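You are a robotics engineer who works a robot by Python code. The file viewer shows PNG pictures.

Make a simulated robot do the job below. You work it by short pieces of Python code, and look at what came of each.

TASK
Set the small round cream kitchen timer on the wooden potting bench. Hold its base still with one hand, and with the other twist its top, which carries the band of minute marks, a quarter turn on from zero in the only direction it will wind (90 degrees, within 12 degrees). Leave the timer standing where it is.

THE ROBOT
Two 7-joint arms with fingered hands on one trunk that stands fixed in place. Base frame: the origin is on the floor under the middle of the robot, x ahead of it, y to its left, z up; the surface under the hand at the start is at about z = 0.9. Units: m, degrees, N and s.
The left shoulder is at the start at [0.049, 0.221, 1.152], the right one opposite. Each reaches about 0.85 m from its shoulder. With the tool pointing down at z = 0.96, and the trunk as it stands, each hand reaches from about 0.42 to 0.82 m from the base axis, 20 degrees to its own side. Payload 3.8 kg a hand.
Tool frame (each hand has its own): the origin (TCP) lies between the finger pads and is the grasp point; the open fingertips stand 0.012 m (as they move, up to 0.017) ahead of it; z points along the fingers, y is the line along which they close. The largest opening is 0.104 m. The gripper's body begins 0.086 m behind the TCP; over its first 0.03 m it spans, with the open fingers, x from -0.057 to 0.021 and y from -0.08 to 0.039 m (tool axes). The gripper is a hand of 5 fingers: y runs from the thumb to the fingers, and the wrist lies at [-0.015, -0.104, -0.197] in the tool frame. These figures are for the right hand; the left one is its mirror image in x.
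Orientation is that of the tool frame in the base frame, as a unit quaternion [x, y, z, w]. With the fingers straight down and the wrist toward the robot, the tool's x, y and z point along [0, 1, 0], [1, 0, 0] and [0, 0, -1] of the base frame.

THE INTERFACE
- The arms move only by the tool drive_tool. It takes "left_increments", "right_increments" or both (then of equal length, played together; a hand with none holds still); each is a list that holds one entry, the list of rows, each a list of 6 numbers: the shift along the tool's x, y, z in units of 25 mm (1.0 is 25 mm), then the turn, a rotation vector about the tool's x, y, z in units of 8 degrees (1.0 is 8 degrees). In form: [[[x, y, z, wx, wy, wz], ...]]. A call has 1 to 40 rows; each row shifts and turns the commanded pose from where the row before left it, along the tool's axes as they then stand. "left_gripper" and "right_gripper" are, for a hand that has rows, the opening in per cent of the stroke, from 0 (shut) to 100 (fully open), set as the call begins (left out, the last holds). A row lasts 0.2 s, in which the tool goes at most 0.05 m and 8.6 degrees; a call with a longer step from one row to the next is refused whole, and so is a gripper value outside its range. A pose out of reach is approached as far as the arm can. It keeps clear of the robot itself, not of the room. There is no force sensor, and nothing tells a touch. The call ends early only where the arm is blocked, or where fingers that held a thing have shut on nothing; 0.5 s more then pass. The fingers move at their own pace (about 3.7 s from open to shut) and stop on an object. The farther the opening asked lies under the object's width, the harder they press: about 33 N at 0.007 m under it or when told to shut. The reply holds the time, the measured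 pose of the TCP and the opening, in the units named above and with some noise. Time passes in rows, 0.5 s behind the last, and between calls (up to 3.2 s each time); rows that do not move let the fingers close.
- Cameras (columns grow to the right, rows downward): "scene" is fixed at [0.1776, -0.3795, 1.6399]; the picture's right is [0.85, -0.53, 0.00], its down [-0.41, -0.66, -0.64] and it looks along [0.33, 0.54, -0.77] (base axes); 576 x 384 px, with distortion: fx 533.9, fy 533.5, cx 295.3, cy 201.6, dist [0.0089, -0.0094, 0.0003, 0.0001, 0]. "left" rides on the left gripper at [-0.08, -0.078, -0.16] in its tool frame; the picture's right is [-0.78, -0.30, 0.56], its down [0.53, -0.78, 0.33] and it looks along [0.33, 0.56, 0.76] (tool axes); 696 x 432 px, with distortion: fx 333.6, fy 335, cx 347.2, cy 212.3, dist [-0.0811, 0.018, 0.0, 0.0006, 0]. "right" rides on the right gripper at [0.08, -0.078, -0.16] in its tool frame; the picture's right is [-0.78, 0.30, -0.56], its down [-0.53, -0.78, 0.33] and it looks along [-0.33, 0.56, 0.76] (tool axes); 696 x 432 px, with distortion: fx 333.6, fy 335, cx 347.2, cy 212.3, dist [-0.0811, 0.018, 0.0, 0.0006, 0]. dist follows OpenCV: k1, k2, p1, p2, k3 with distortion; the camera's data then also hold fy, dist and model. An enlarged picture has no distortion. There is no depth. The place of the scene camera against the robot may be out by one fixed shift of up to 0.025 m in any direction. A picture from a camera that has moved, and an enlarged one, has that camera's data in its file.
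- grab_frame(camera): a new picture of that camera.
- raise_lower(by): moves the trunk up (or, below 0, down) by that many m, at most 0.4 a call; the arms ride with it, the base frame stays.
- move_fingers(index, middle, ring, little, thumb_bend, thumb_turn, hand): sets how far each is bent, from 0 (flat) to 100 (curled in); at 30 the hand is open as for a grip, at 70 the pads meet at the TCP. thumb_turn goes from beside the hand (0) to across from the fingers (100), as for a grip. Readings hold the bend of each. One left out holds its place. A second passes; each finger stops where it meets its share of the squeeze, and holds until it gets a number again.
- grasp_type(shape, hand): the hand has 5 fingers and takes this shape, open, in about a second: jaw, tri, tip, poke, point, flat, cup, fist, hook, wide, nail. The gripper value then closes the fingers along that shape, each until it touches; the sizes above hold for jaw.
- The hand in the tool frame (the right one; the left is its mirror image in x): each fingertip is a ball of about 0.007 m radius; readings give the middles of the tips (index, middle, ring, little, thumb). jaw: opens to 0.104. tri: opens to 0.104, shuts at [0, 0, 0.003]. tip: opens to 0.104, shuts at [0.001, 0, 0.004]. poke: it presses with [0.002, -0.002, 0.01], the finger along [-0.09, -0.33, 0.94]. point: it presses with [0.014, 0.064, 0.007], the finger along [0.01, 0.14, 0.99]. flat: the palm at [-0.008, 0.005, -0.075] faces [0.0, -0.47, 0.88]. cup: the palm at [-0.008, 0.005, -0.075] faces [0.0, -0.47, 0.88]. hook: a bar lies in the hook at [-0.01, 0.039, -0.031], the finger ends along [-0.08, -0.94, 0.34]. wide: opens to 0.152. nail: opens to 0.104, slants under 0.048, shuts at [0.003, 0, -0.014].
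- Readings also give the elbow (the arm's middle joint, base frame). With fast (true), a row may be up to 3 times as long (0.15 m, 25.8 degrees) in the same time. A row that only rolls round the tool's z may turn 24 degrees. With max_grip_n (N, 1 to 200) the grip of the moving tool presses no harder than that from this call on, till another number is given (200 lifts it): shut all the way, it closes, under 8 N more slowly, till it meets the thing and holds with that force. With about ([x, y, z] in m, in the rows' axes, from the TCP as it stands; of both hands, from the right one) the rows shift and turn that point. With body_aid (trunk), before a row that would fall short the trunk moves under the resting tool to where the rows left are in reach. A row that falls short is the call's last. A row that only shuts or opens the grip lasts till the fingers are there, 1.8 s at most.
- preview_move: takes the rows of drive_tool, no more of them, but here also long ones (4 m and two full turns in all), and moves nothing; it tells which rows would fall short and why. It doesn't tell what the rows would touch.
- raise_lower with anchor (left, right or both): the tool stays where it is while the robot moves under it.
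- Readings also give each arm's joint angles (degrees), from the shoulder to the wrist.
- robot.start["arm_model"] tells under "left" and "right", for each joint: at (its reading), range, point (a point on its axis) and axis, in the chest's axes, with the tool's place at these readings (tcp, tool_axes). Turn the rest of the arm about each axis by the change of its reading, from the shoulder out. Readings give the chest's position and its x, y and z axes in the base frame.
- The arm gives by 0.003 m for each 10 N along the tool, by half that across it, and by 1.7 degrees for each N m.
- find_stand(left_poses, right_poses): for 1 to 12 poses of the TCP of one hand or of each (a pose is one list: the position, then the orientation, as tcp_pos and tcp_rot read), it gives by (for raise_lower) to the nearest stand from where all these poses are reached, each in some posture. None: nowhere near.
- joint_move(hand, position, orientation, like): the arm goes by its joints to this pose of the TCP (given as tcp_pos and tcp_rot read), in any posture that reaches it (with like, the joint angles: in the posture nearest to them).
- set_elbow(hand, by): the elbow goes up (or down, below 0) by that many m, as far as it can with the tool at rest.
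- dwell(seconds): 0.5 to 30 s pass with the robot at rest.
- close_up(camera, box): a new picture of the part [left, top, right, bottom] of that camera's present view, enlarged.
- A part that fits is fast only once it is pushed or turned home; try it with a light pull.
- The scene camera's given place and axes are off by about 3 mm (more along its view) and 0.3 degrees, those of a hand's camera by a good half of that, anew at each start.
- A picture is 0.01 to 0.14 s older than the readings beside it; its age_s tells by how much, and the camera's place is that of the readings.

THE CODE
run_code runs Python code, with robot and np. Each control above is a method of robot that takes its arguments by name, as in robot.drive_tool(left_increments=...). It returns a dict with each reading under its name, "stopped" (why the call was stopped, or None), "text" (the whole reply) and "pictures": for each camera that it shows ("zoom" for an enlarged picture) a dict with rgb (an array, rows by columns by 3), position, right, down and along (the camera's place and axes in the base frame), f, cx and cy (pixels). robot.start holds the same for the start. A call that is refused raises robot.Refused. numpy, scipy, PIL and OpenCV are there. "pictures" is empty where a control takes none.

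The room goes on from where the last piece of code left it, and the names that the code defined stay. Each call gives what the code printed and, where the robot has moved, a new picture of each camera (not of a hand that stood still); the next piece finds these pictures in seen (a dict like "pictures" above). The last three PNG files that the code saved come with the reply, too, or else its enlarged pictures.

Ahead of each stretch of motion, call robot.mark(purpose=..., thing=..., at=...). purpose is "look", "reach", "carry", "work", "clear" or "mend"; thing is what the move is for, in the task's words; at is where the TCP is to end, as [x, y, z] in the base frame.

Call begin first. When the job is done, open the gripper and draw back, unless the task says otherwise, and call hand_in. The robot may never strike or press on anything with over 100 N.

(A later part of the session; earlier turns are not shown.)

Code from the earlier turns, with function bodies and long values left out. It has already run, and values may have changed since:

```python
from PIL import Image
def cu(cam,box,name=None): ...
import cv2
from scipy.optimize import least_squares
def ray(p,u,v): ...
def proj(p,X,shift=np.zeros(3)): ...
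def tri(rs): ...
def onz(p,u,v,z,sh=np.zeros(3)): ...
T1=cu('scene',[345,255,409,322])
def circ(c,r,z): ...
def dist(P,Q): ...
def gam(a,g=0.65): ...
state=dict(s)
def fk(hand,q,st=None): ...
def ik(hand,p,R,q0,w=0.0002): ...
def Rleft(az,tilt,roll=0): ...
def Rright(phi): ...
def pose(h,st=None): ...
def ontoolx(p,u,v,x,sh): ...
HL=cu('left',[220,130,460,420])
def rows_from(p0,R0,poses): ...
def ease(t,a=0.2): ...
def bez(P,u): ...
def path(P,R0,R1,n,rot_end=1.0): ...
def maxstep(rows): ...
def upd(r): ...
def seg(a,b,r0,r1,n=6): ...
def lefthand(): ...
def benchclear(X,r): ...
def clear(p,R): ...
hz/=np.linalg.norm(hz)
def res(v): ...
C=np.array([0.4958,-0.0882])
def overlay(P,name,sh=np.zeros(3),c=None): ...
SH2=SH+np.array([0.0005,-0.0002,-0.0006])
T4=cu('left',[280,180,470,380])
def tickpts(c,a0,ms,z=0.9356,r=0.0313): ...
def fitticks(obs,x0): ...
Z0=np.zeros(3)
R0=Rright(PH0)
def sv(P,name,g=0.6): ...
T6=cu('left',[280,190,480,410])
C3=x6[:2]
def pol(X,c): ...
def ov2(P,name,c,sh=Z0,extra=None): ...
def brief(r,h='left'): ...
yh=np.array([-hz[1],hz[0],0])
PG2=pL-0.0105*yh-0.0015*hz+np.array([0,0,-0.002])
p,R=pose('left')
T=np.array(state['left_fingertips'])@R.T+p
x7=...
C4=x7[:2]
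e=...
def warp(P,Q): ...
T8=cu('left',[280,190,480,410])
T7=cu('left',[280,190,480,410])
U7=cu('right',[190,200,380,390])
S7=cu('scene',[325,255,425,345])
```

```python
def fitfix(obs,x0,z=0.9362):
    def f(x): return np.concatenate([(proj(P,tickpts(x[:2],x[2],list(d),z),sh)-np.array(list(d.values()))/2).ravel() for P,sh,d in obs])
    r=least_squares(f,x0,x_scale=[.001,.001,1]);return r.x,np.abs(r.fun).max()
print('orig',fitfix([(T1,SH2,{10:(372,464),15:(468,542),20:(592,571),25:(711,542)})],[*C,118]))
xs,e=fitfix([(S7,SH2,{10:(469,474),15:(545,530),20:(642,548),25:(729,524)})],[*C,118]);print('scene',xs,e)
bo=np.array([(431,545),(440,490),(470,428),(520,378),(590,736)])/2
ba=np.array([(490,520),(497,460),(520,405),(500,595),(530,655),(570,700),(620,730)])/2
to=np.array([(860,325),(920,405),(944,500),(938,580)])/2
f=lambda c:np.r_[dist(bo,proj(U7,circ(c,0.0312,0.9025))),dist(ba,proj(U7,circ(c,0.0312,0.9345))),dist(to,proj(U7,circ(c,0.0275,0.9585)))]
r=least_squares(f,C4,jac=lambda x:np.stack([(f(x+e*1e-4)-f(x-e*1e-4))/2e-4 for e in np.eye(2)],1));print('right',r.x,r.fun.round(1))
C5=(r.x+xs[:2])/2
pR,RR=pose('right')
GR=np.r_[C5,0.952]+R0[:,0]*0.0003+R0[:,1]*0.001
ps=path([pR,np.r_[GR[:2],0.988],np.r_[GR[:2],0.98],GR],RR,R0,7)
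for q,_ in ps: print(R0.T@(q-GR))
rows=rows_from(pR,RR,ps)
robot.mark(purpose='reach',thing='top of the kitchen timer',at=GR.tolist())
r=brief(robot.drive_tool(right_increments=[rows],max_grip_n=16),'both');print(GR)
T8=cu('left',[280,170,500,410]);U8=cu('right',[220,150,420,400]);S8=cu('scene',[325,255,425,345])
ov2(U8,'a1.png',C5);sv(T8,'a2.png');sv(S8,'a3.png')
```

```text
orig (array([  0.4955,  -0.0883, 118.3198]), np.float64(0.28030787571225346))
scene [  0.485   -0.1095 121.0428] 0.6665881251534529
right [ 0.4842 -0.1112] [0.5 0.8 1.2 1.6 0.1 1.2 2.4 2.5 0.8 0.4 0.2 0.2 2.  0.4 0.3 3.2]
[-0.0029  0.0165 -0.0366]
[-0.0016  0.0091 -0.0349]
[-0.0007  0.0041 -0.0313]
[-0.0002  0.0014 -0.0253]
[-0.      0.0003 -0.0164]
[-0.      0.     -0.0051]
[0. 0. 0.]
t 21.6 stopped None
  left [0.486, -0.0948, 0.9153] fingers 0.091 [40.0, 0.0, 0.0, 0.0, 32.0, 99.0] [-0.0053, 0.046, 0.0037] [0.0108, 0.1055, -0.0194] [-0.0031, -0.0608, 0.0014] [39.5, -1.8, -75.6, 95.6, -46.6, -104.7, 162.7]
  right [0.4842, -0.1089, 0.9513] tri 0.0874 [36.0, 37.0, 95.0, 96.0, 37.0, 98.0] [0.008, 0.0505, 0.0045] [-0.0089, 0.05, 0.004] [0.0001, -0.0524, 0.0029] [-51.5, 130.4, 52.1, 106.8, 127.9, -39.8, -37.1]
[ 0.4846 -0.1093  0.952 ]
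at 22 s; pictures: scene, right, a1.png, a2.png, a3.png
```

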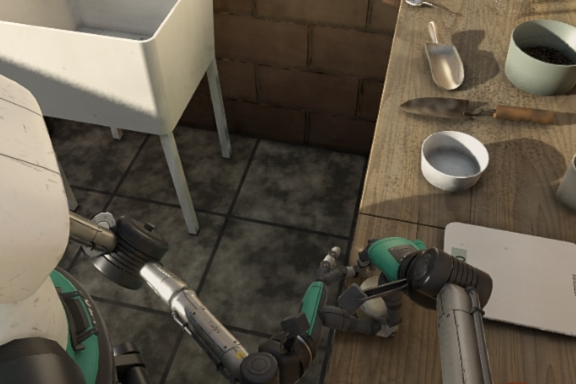

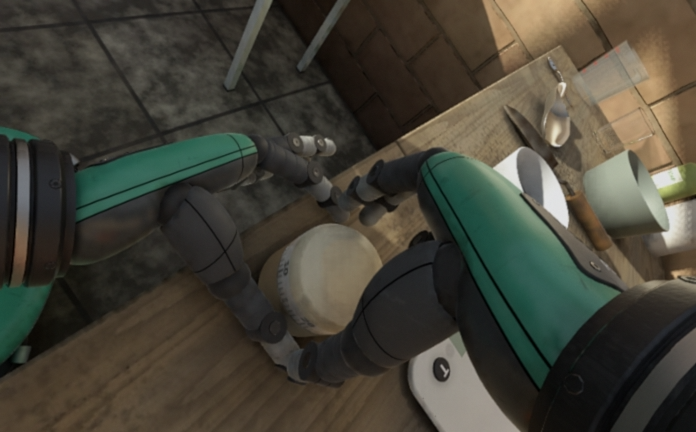

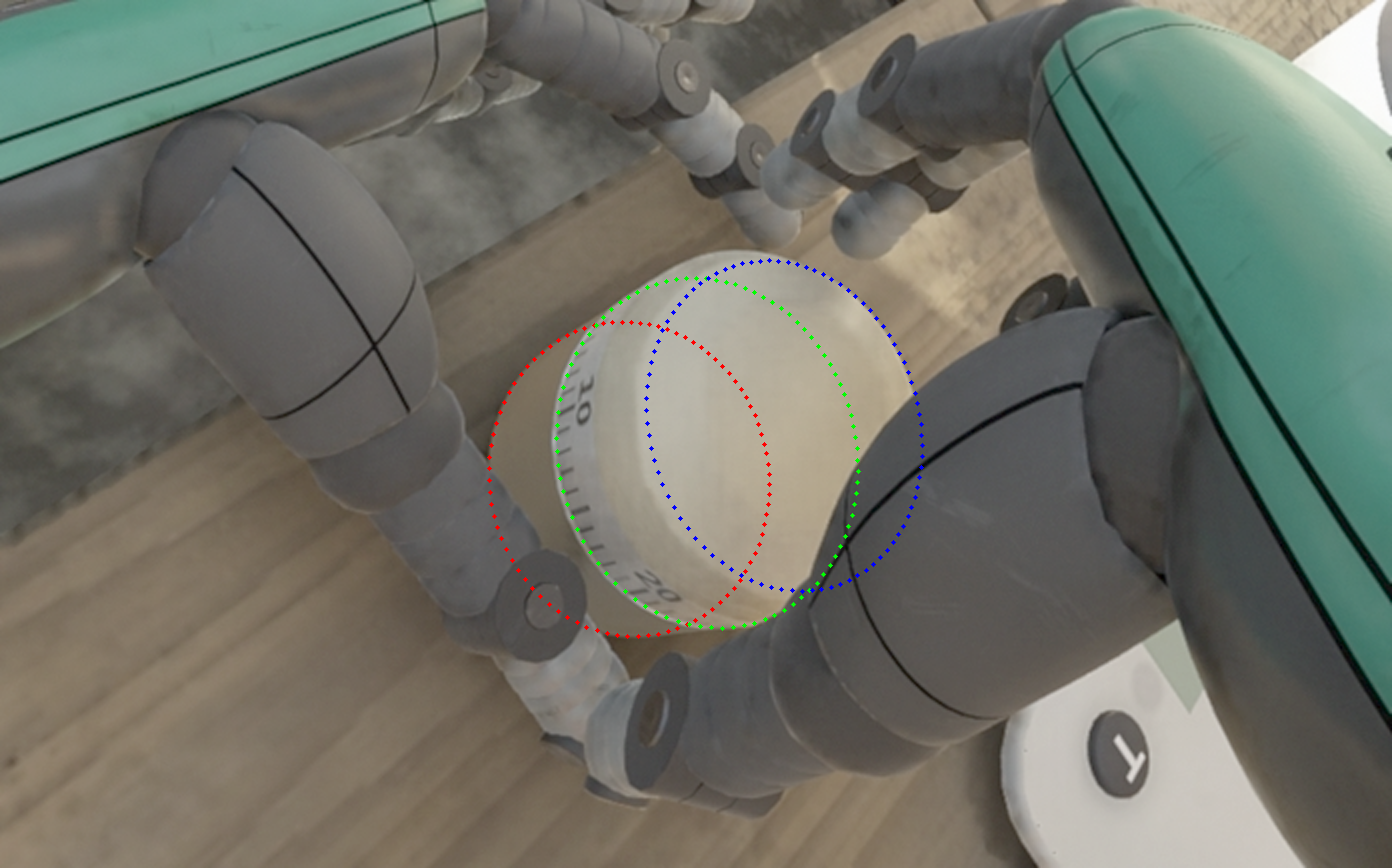

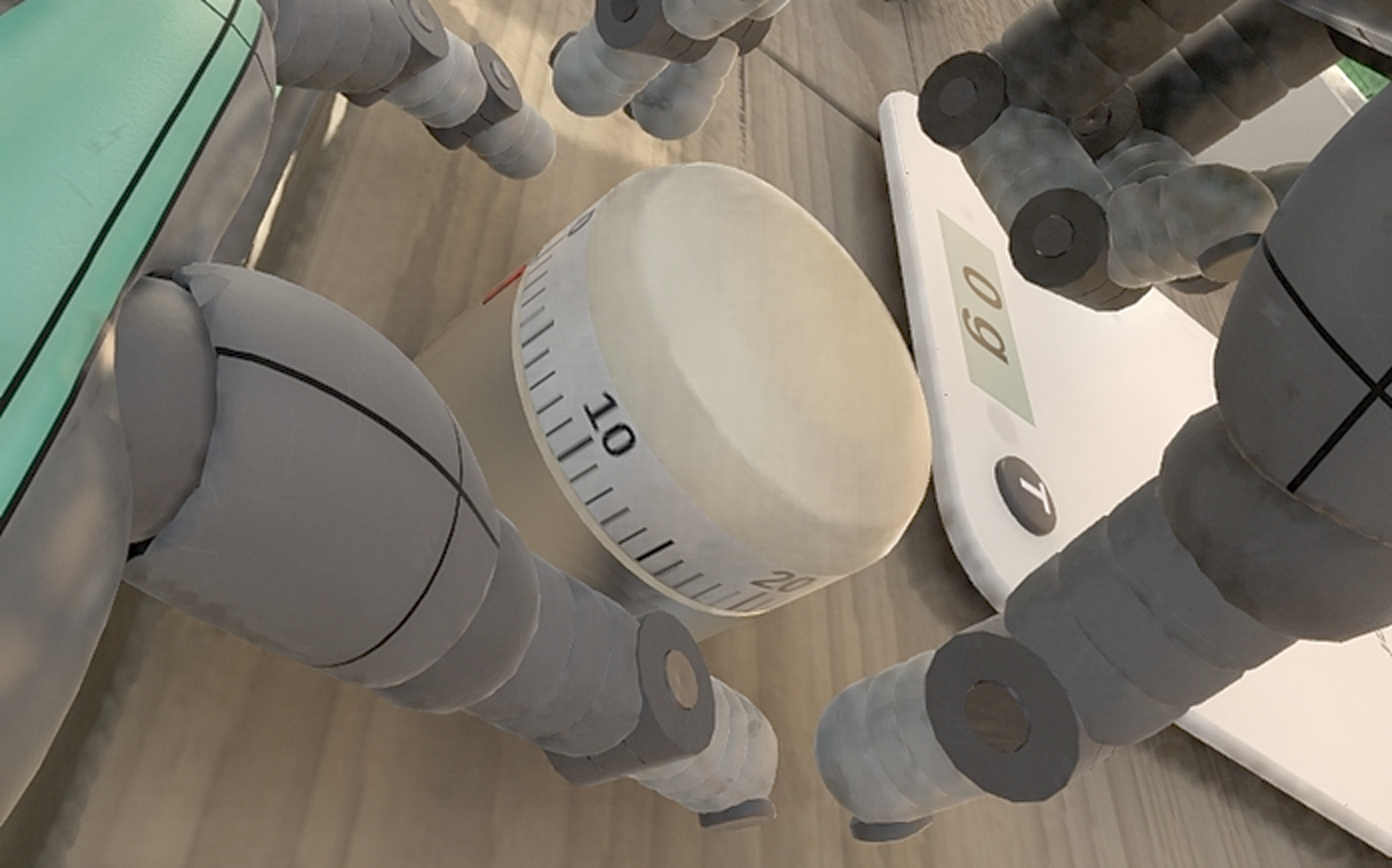

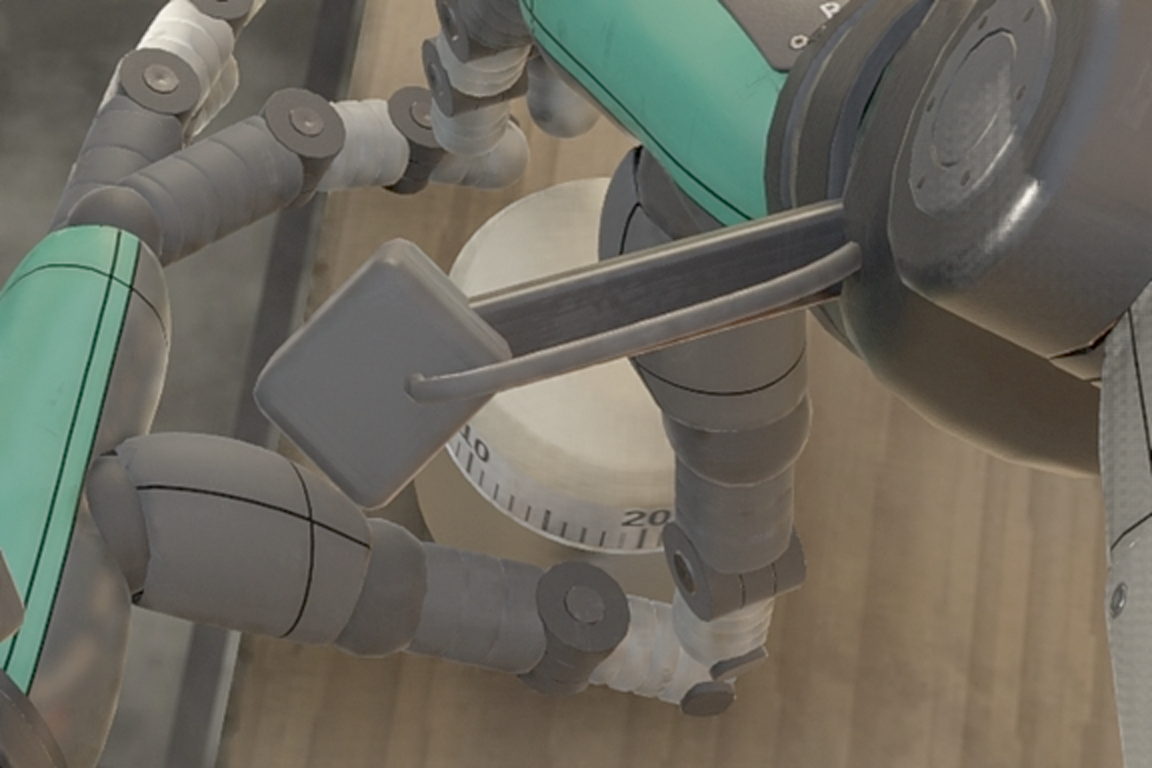

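```python
robot.mark(purpose='reach',thing='top of the kitchen timer',at=GR.tolist())
r=brief(robot.drive_tool(right_increments=[[[0]*6]],right_gripper=45,max_grip_n=16),'both')
T8=cu('left',[280,170,500,410]);U8=cu('right',[220,150,420,400]);S8=cu('scene',[325,255,425,345])
ov2(U8,'a1.png',C5);sv(T8,'a2.png');sv(S8,'a3.png')
```

```text
t 23.1 stopped None
  left [0.4861, -0.0948, 0.9153] fingers 0.091 [40.0, 0.0, 0.0, 0.0, 32.0, 99.0] [-0.0053, 0.046, 0.0037] [0.0108, 0.1055, -0.0194] [-0.0031, -0.0608, 0.0014] [39.5, -1.8, -75.6, 95.6, -46.6, -104.7, 162.7]
  right [0.4841, -0.1089, 0.951] tri 0.0535 [50.0, 49.0, 98.0, 100.0, 50.0, 100.0] [0.0088, 0.0339, 0.0045] [-0.0082, 0.0335, 0.0035] [-0.0002, -0.0363, 0.0037] [-51.5, 130.4, 52.0, 106.8, 127.9, -39.7, -37.0]
at 23 s; pictures: scene, right, a1.png, a2.png, a3.png
```

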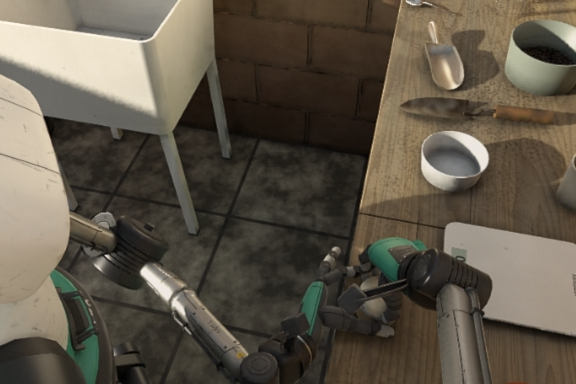

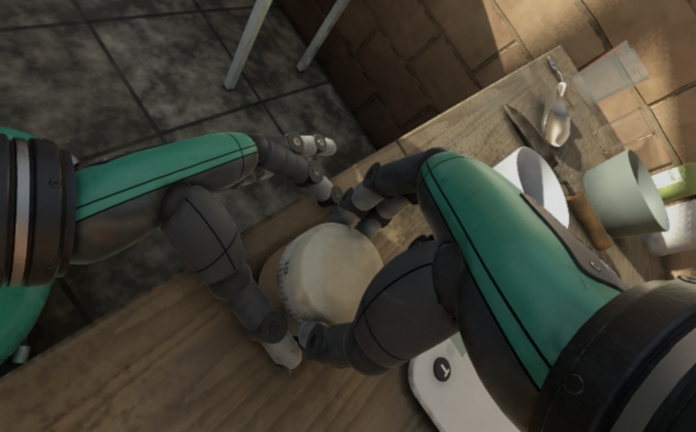

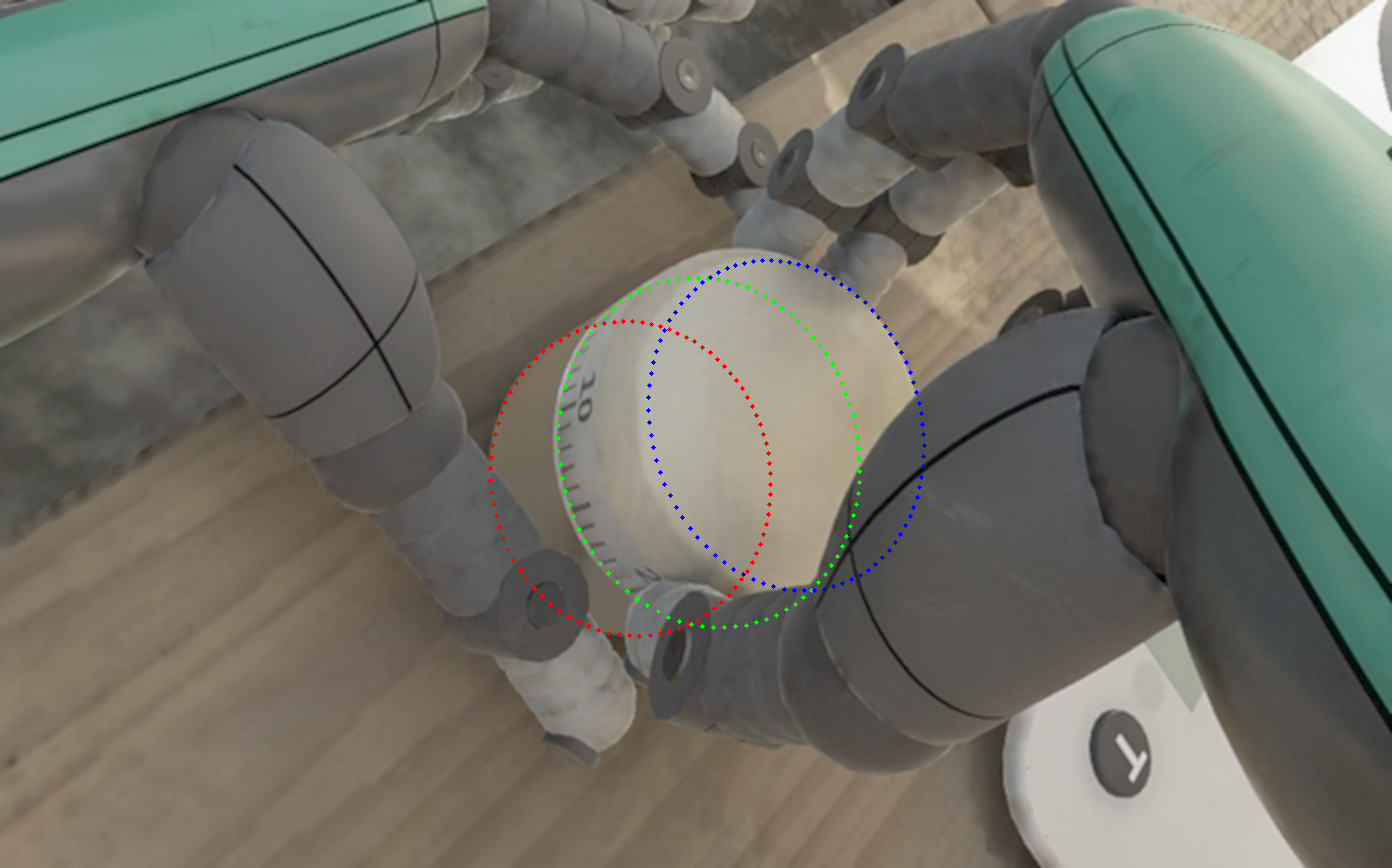

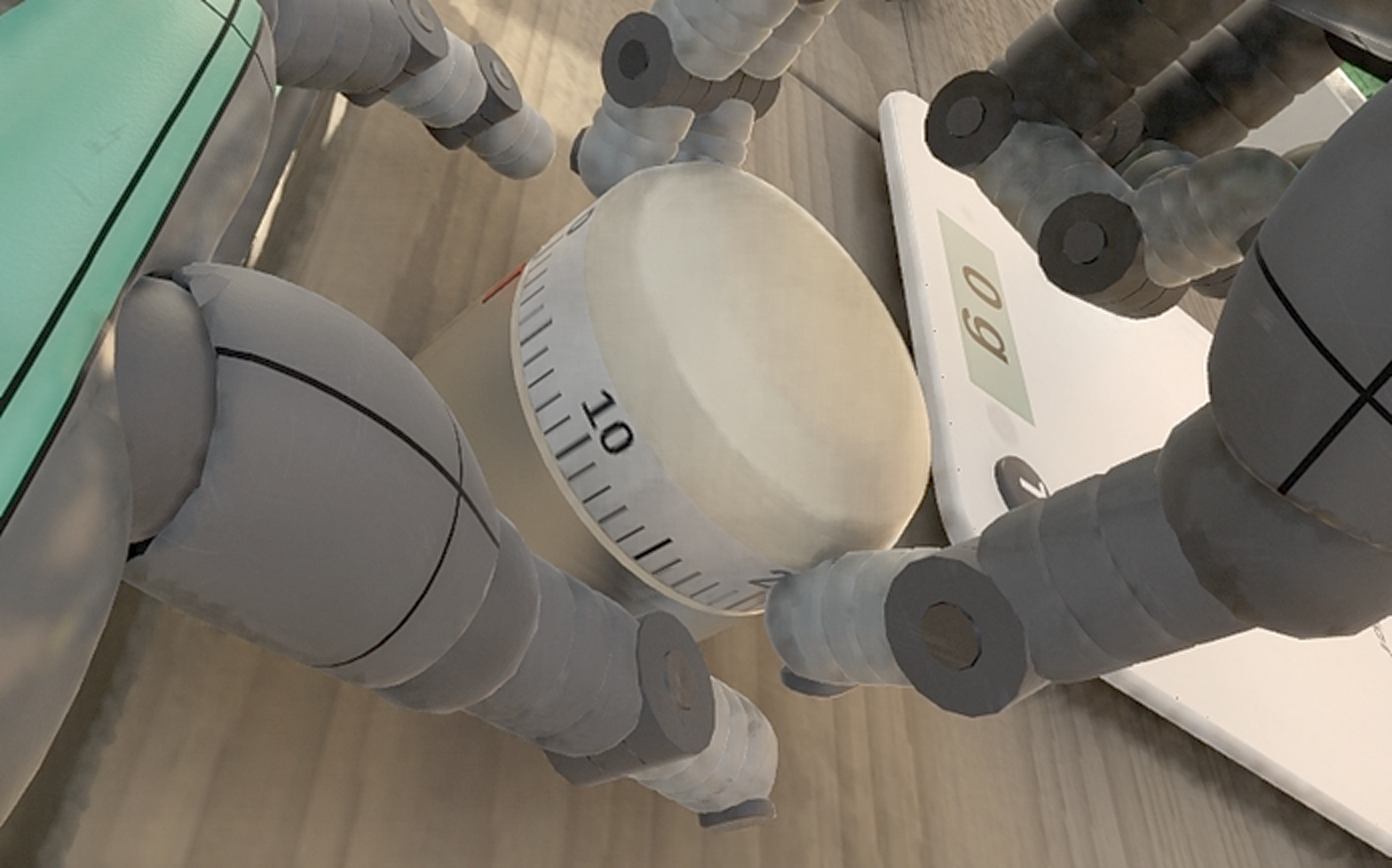

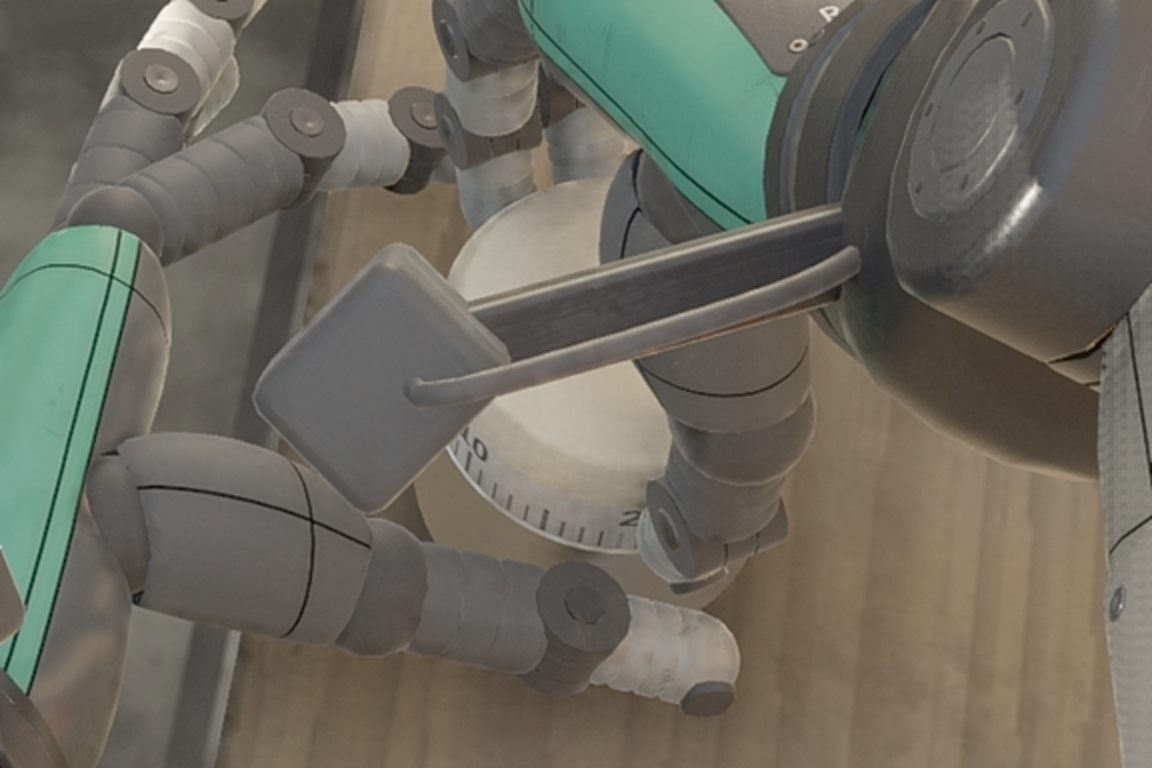

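```python
pR,RR=pose('right');pL,RL=pose('left')
GR2=pR+np.r_[C-C5,0.0]
PG3=np.r_[C,0.9148]-0.0035*hz+0.003*yh
print(GR2-pR,PG3-pL,clear(PG3,RL))
rr=rows_from(pR,RR,path([pR,GR2],RR,RR,5));rl=rows_from(pL,RL,path([pL,PG3],RL,RL,5))
robot.mark(purpose='mend',thing='kitchen timer',at=GR2.tolist())
r=brief(robot.drive_tool(right_increments=[rr],left_increments=[rl]),'both');print(GR2,PG3)
T8=cu('left',[280,150,500,410]);U8=cu('right',[220,150,420,400]);S8=cu('scene',[325,245,425,335])
ov2(U8,'a1.png',C);ov2(T8,'a2.png',C);ov2(S8,'a3.png',C,SH2)
```

```text
[0.0112 0.0221 0.    ] [ 0.0073  0.0105 -0.0005] {'index': 9, 'middle': 19, 'ring': 23, 'little': 20, 'thumb': 14, 'palm': 16, 'wrist': 20}
t 25.2 stopped None
  left [0.4947, -0.085, 0.9154] fingers 0.091 [40.0, 0.0, 0.0, 0.0, 32.0, 99.0] [-0.0053, 0.046, 0.0037] [0.0108, 0.1055, -0.0194] [-0.0031, -0.0608, 0.0014] [36.3, -1.1, -71.8, 96.8, -49.6, -101.4, 160.2]
  right [0.4938, -0.0875, 0.9524] tri 0.0532 [50.0, 50.0, 100.0, 100.0, 50.0, 100.0] [0.0099, 0.0327, 0.0034] [-0.0089, 0.0334, 0.0037] [0.0012, -0.0358, 0.0033] [-52.8, 134.7, 53.3, 104.3, 128.6, -38.7, -35.5]
[ 0.4953 -0.0868  0.951 ] [ 0.4934 -0.0843  0.9148]
at 25 s; pictures: scene, right, left, a1.png, a2.png, a3.png
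```

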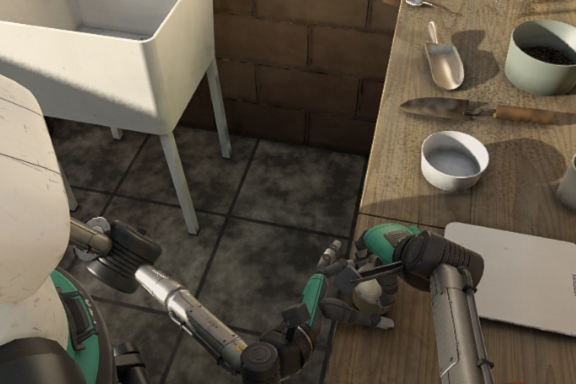

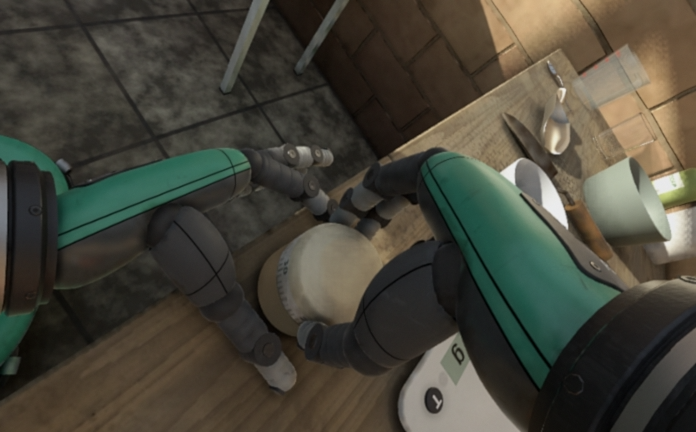

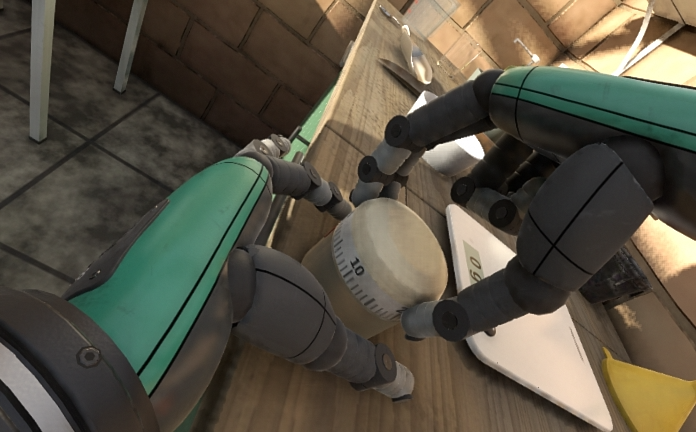

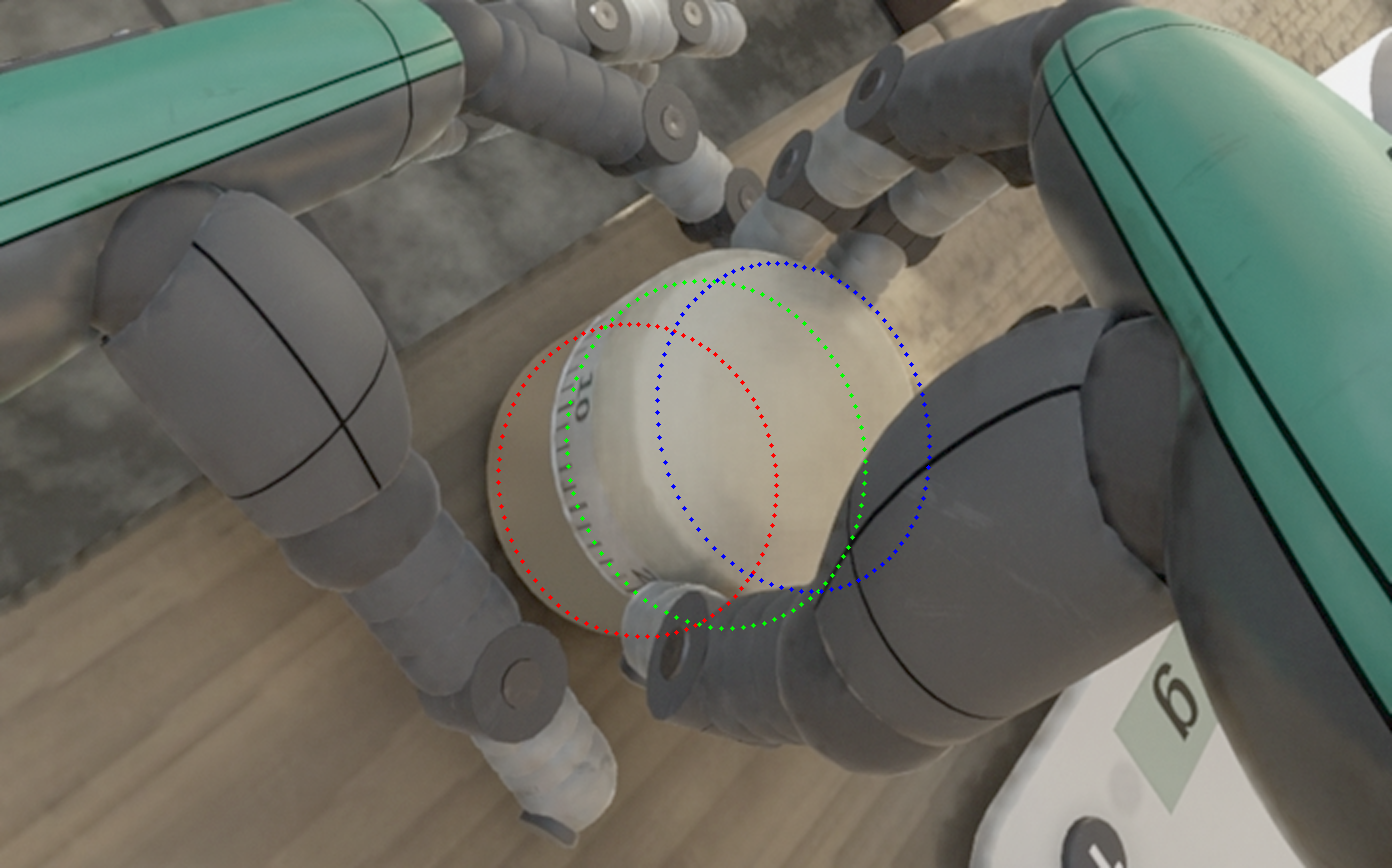

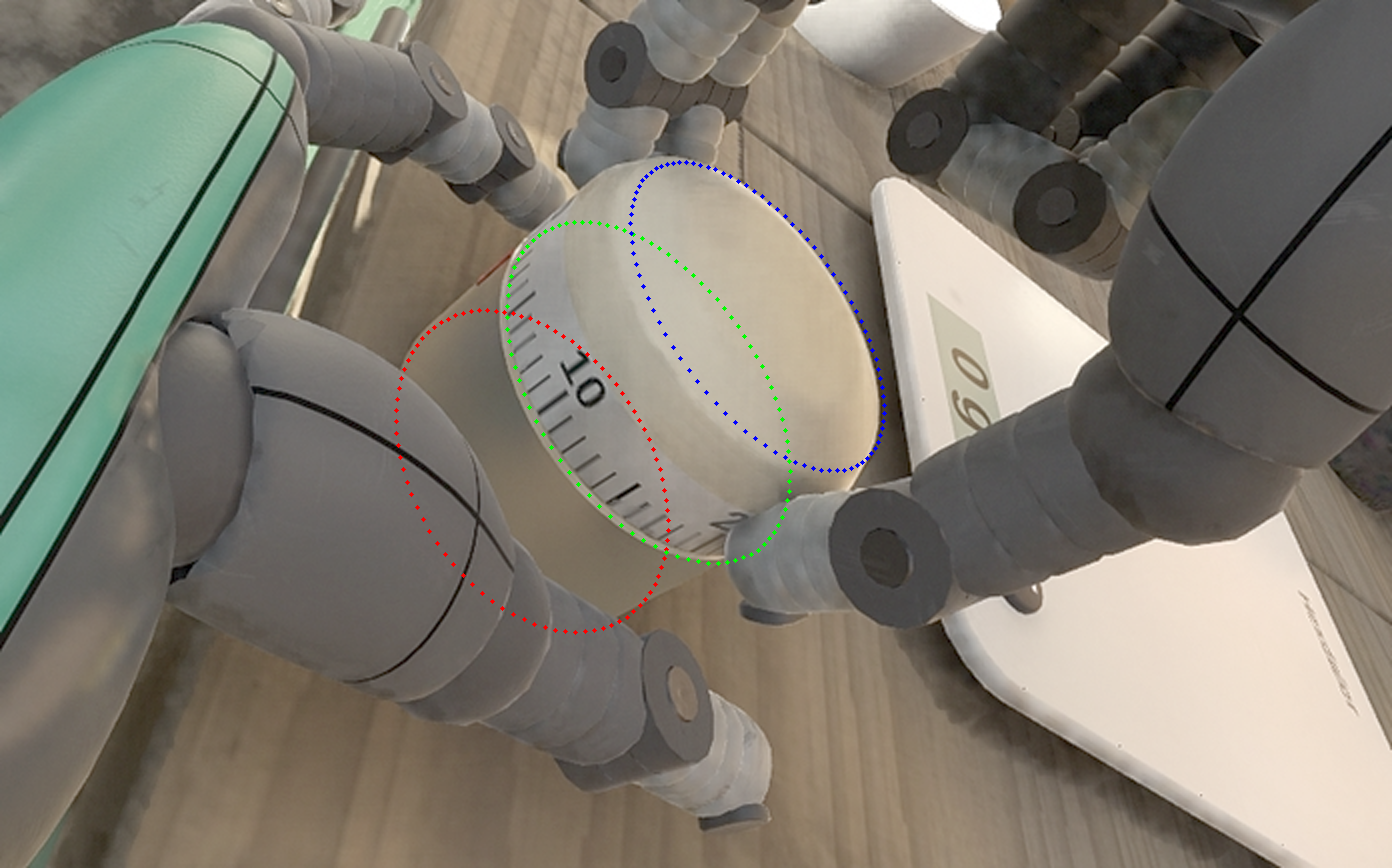

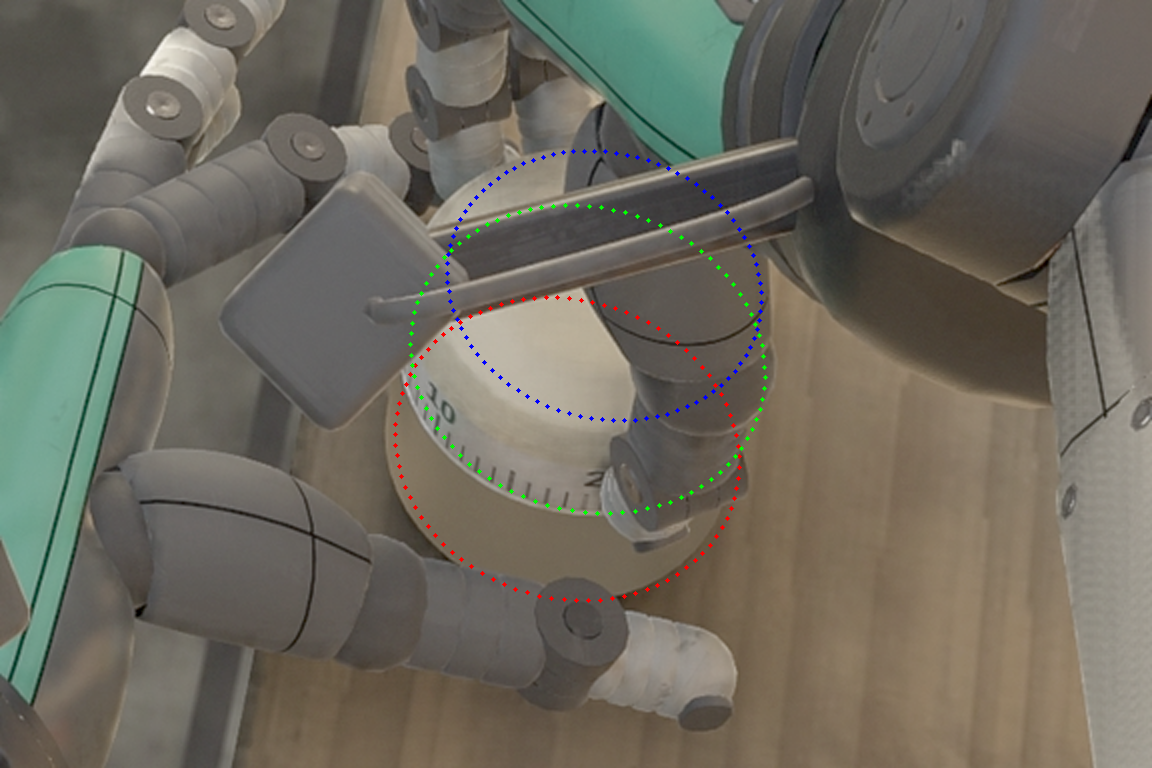

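```python
robot.mark(purpose='reach',thing='base of the kitchen timer',at=PG3.tolist())
r=brief(robot.move_fingers(hand='left',index=55,thumb_bend=56,thumb_turn=100),'both')
T8=cu('left',[280,170,480,390]);U8=cu('right',[220,150,420,400]);S8=cu('scene',[325,245,425,335])
ov2(U8,'a1.png',C);ov2(T8,'a2.png',C);ov2(S8,'a3.png',C,SH2)
```

```text
t 26.5 stopped None
  left [0.4947, -0.085, 0.9168] fingers 0.0617 [53.0, 0.0, 0.0, 0.0, 33.0, 100.0] [-0.0064, 0.0298, 0.0037] [0.0108, 0.1055, -0.0194] [0.0034, -0.0472, 0.0033] [36.3, -1.1, -71.8, 96.8, -49.5, -101.4, 160.2]
  right [0.4939, -0.0894, 0.9508] tri 0.0524 [50.0, 50.0, 100.0, 100.0, 50.0, 100.0] [0.0099, 0.0327, 0.0034] [-0.008, 0.0327, 0.0039] [0.0004, -0.0368, 0.0032] [-52.8, 134.7, 53.2, 104.1, 128.6, -38.9, -35.6]
at 26 s; pictures: scene, left, a1.png, a2.png, a3.png
```

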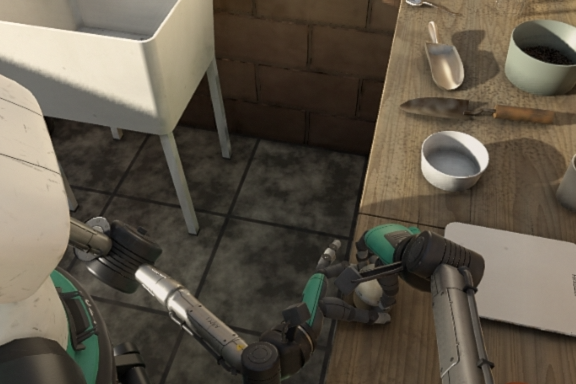

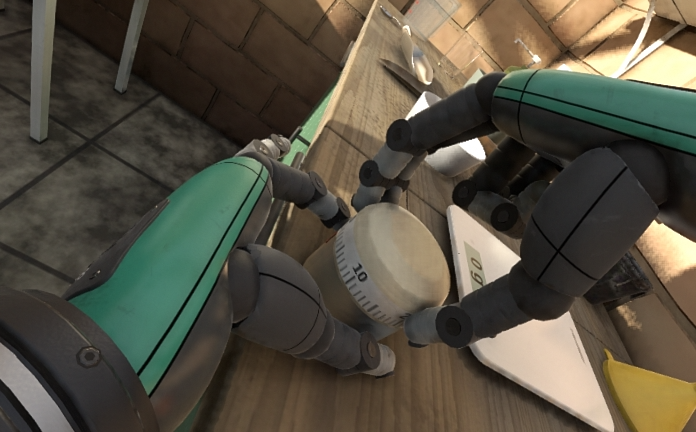

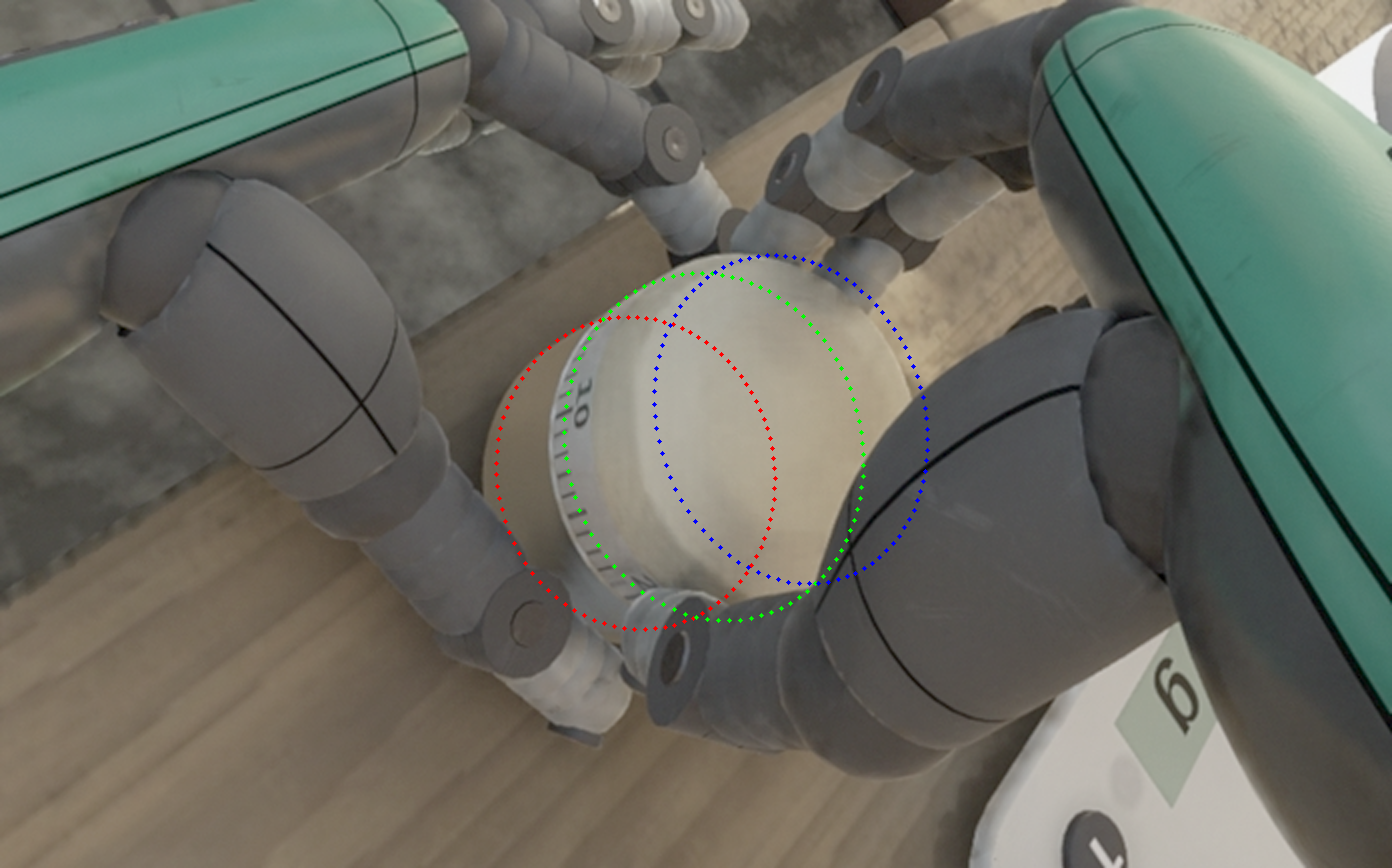

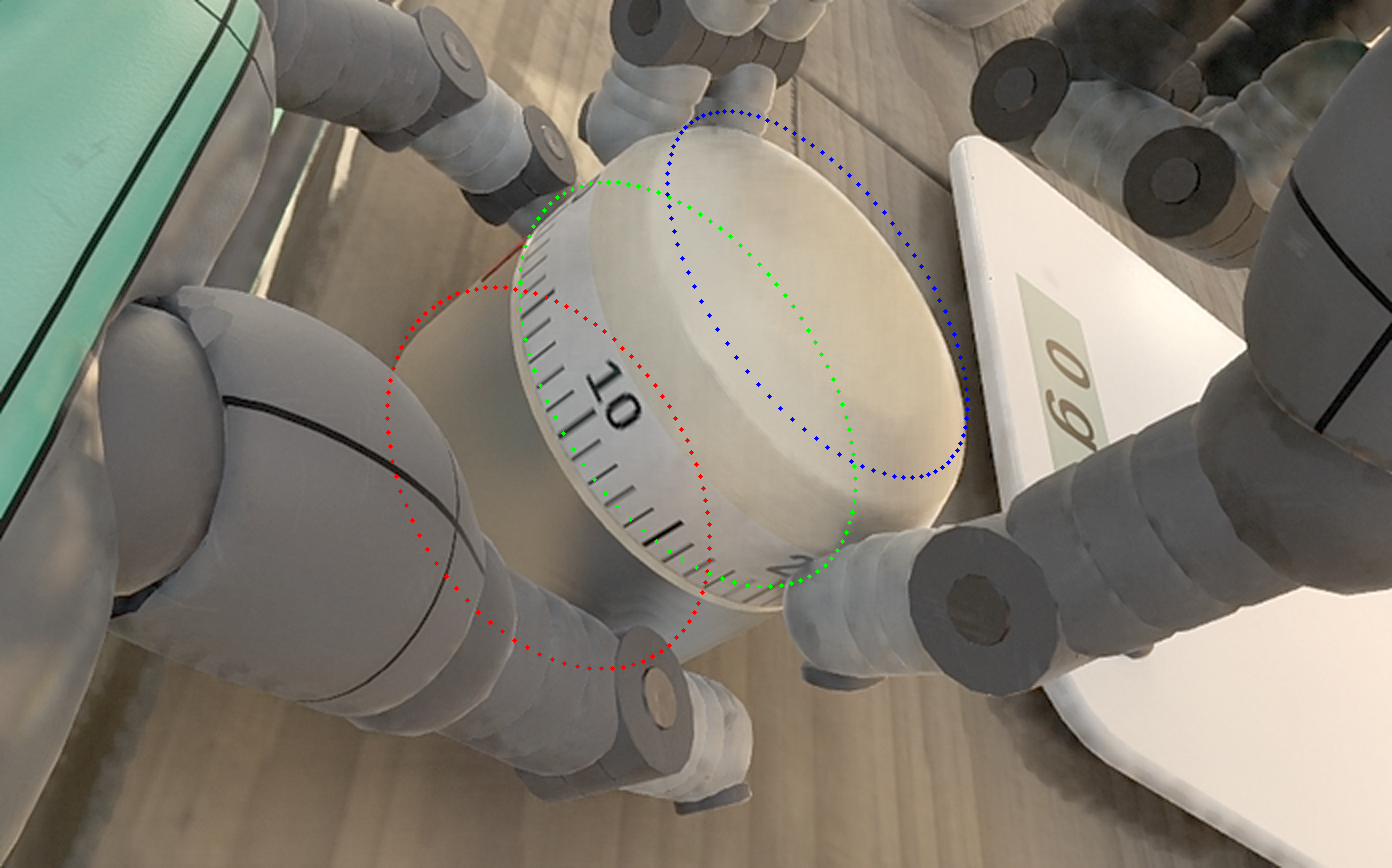

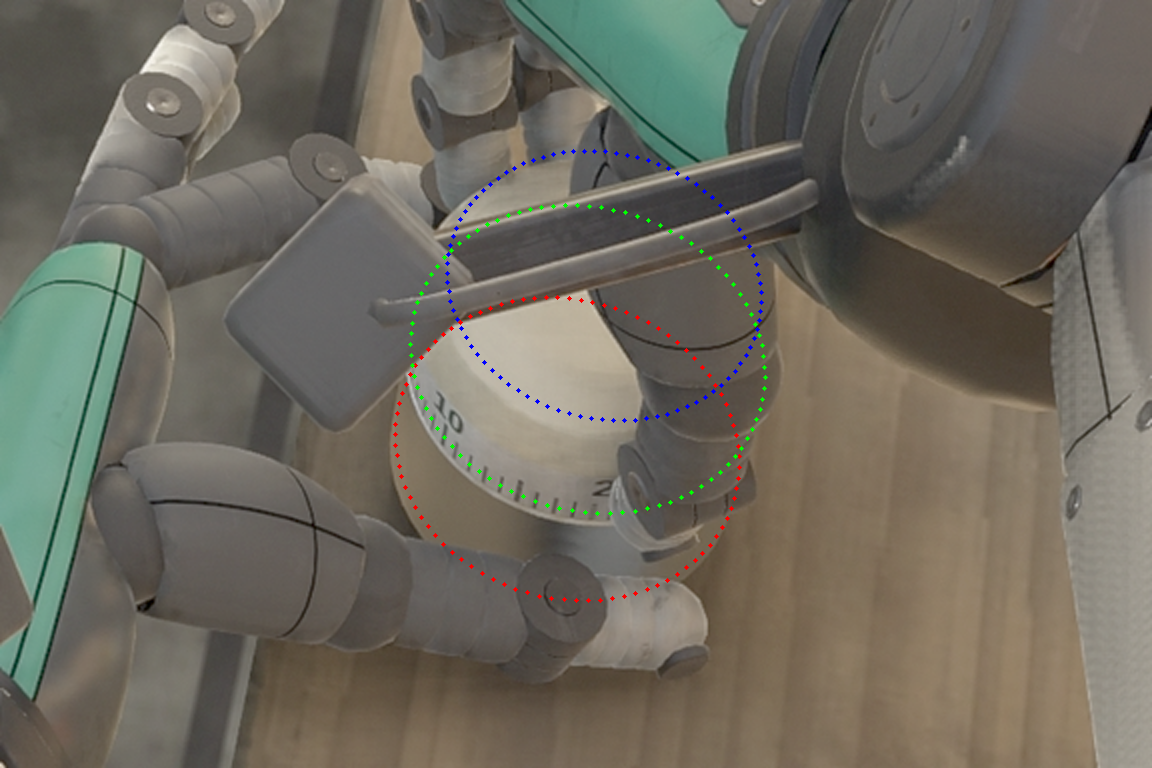

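```python
def phi():
    R=pose('right')[1];return np.degrees(np.arctan2(R[1,1],R[0,1]))
print(phi())
AB=[0.0005,-0.002,0]
robot.mark(purpose='work',thing='top of the kitchen timer',at=state['right_tcp_pos'] if isinstance(state['right_tcp_pos'],list) else list(state['right_tcp_pos']))
r=brief(robot.drive_tool(right_increments=[[[0,0,0,0,0,a/8] for a in(4,6.5,7.5,7,5)]],about=AB),'both');print(phi())
T9=cu('left',[280,170,480,390]);U9=cu('right',[220,150,420,400]);S9=cu('scene',[325,245,425,335])
ov2(U9,'a1.png',C);ov2(T9,'a2.png',C);ov2(S9,'a3.png',C,SH2)
```

```text
72.16819728675819
t 28.0 stopped None
  left [0.495, -0.0851, 0.9171] fingers 0.0617 [53.0, 0.0, 0.0, 0.0, 33.0, 100.0] [-0.0052, 0.0278, 0.0036] [0.0108, 0.1055, -0.0194] [0.0028, -0.0482, 0.0043] [36.4, -1.1, -71.7, 96.9, -49.6, -101.4, 160.1]
  right [0.4955, -0.0891, 0.9511] tri 0.0522 [50.0, 50.0, 100.0, 100.0, 50.0, 100.0] [0.0087, 0.0316, 0.0042] [-0.008, 0.0327, 0.0039] [-0.0012, -0.037, 0.003] [-37.8, 141.1, 38.2, 115.6, 97.3, -25.1, 25.9]
42.098366177141735
at 28 s; pictures: scene, right, a1.png, a2.png, a3.png
```

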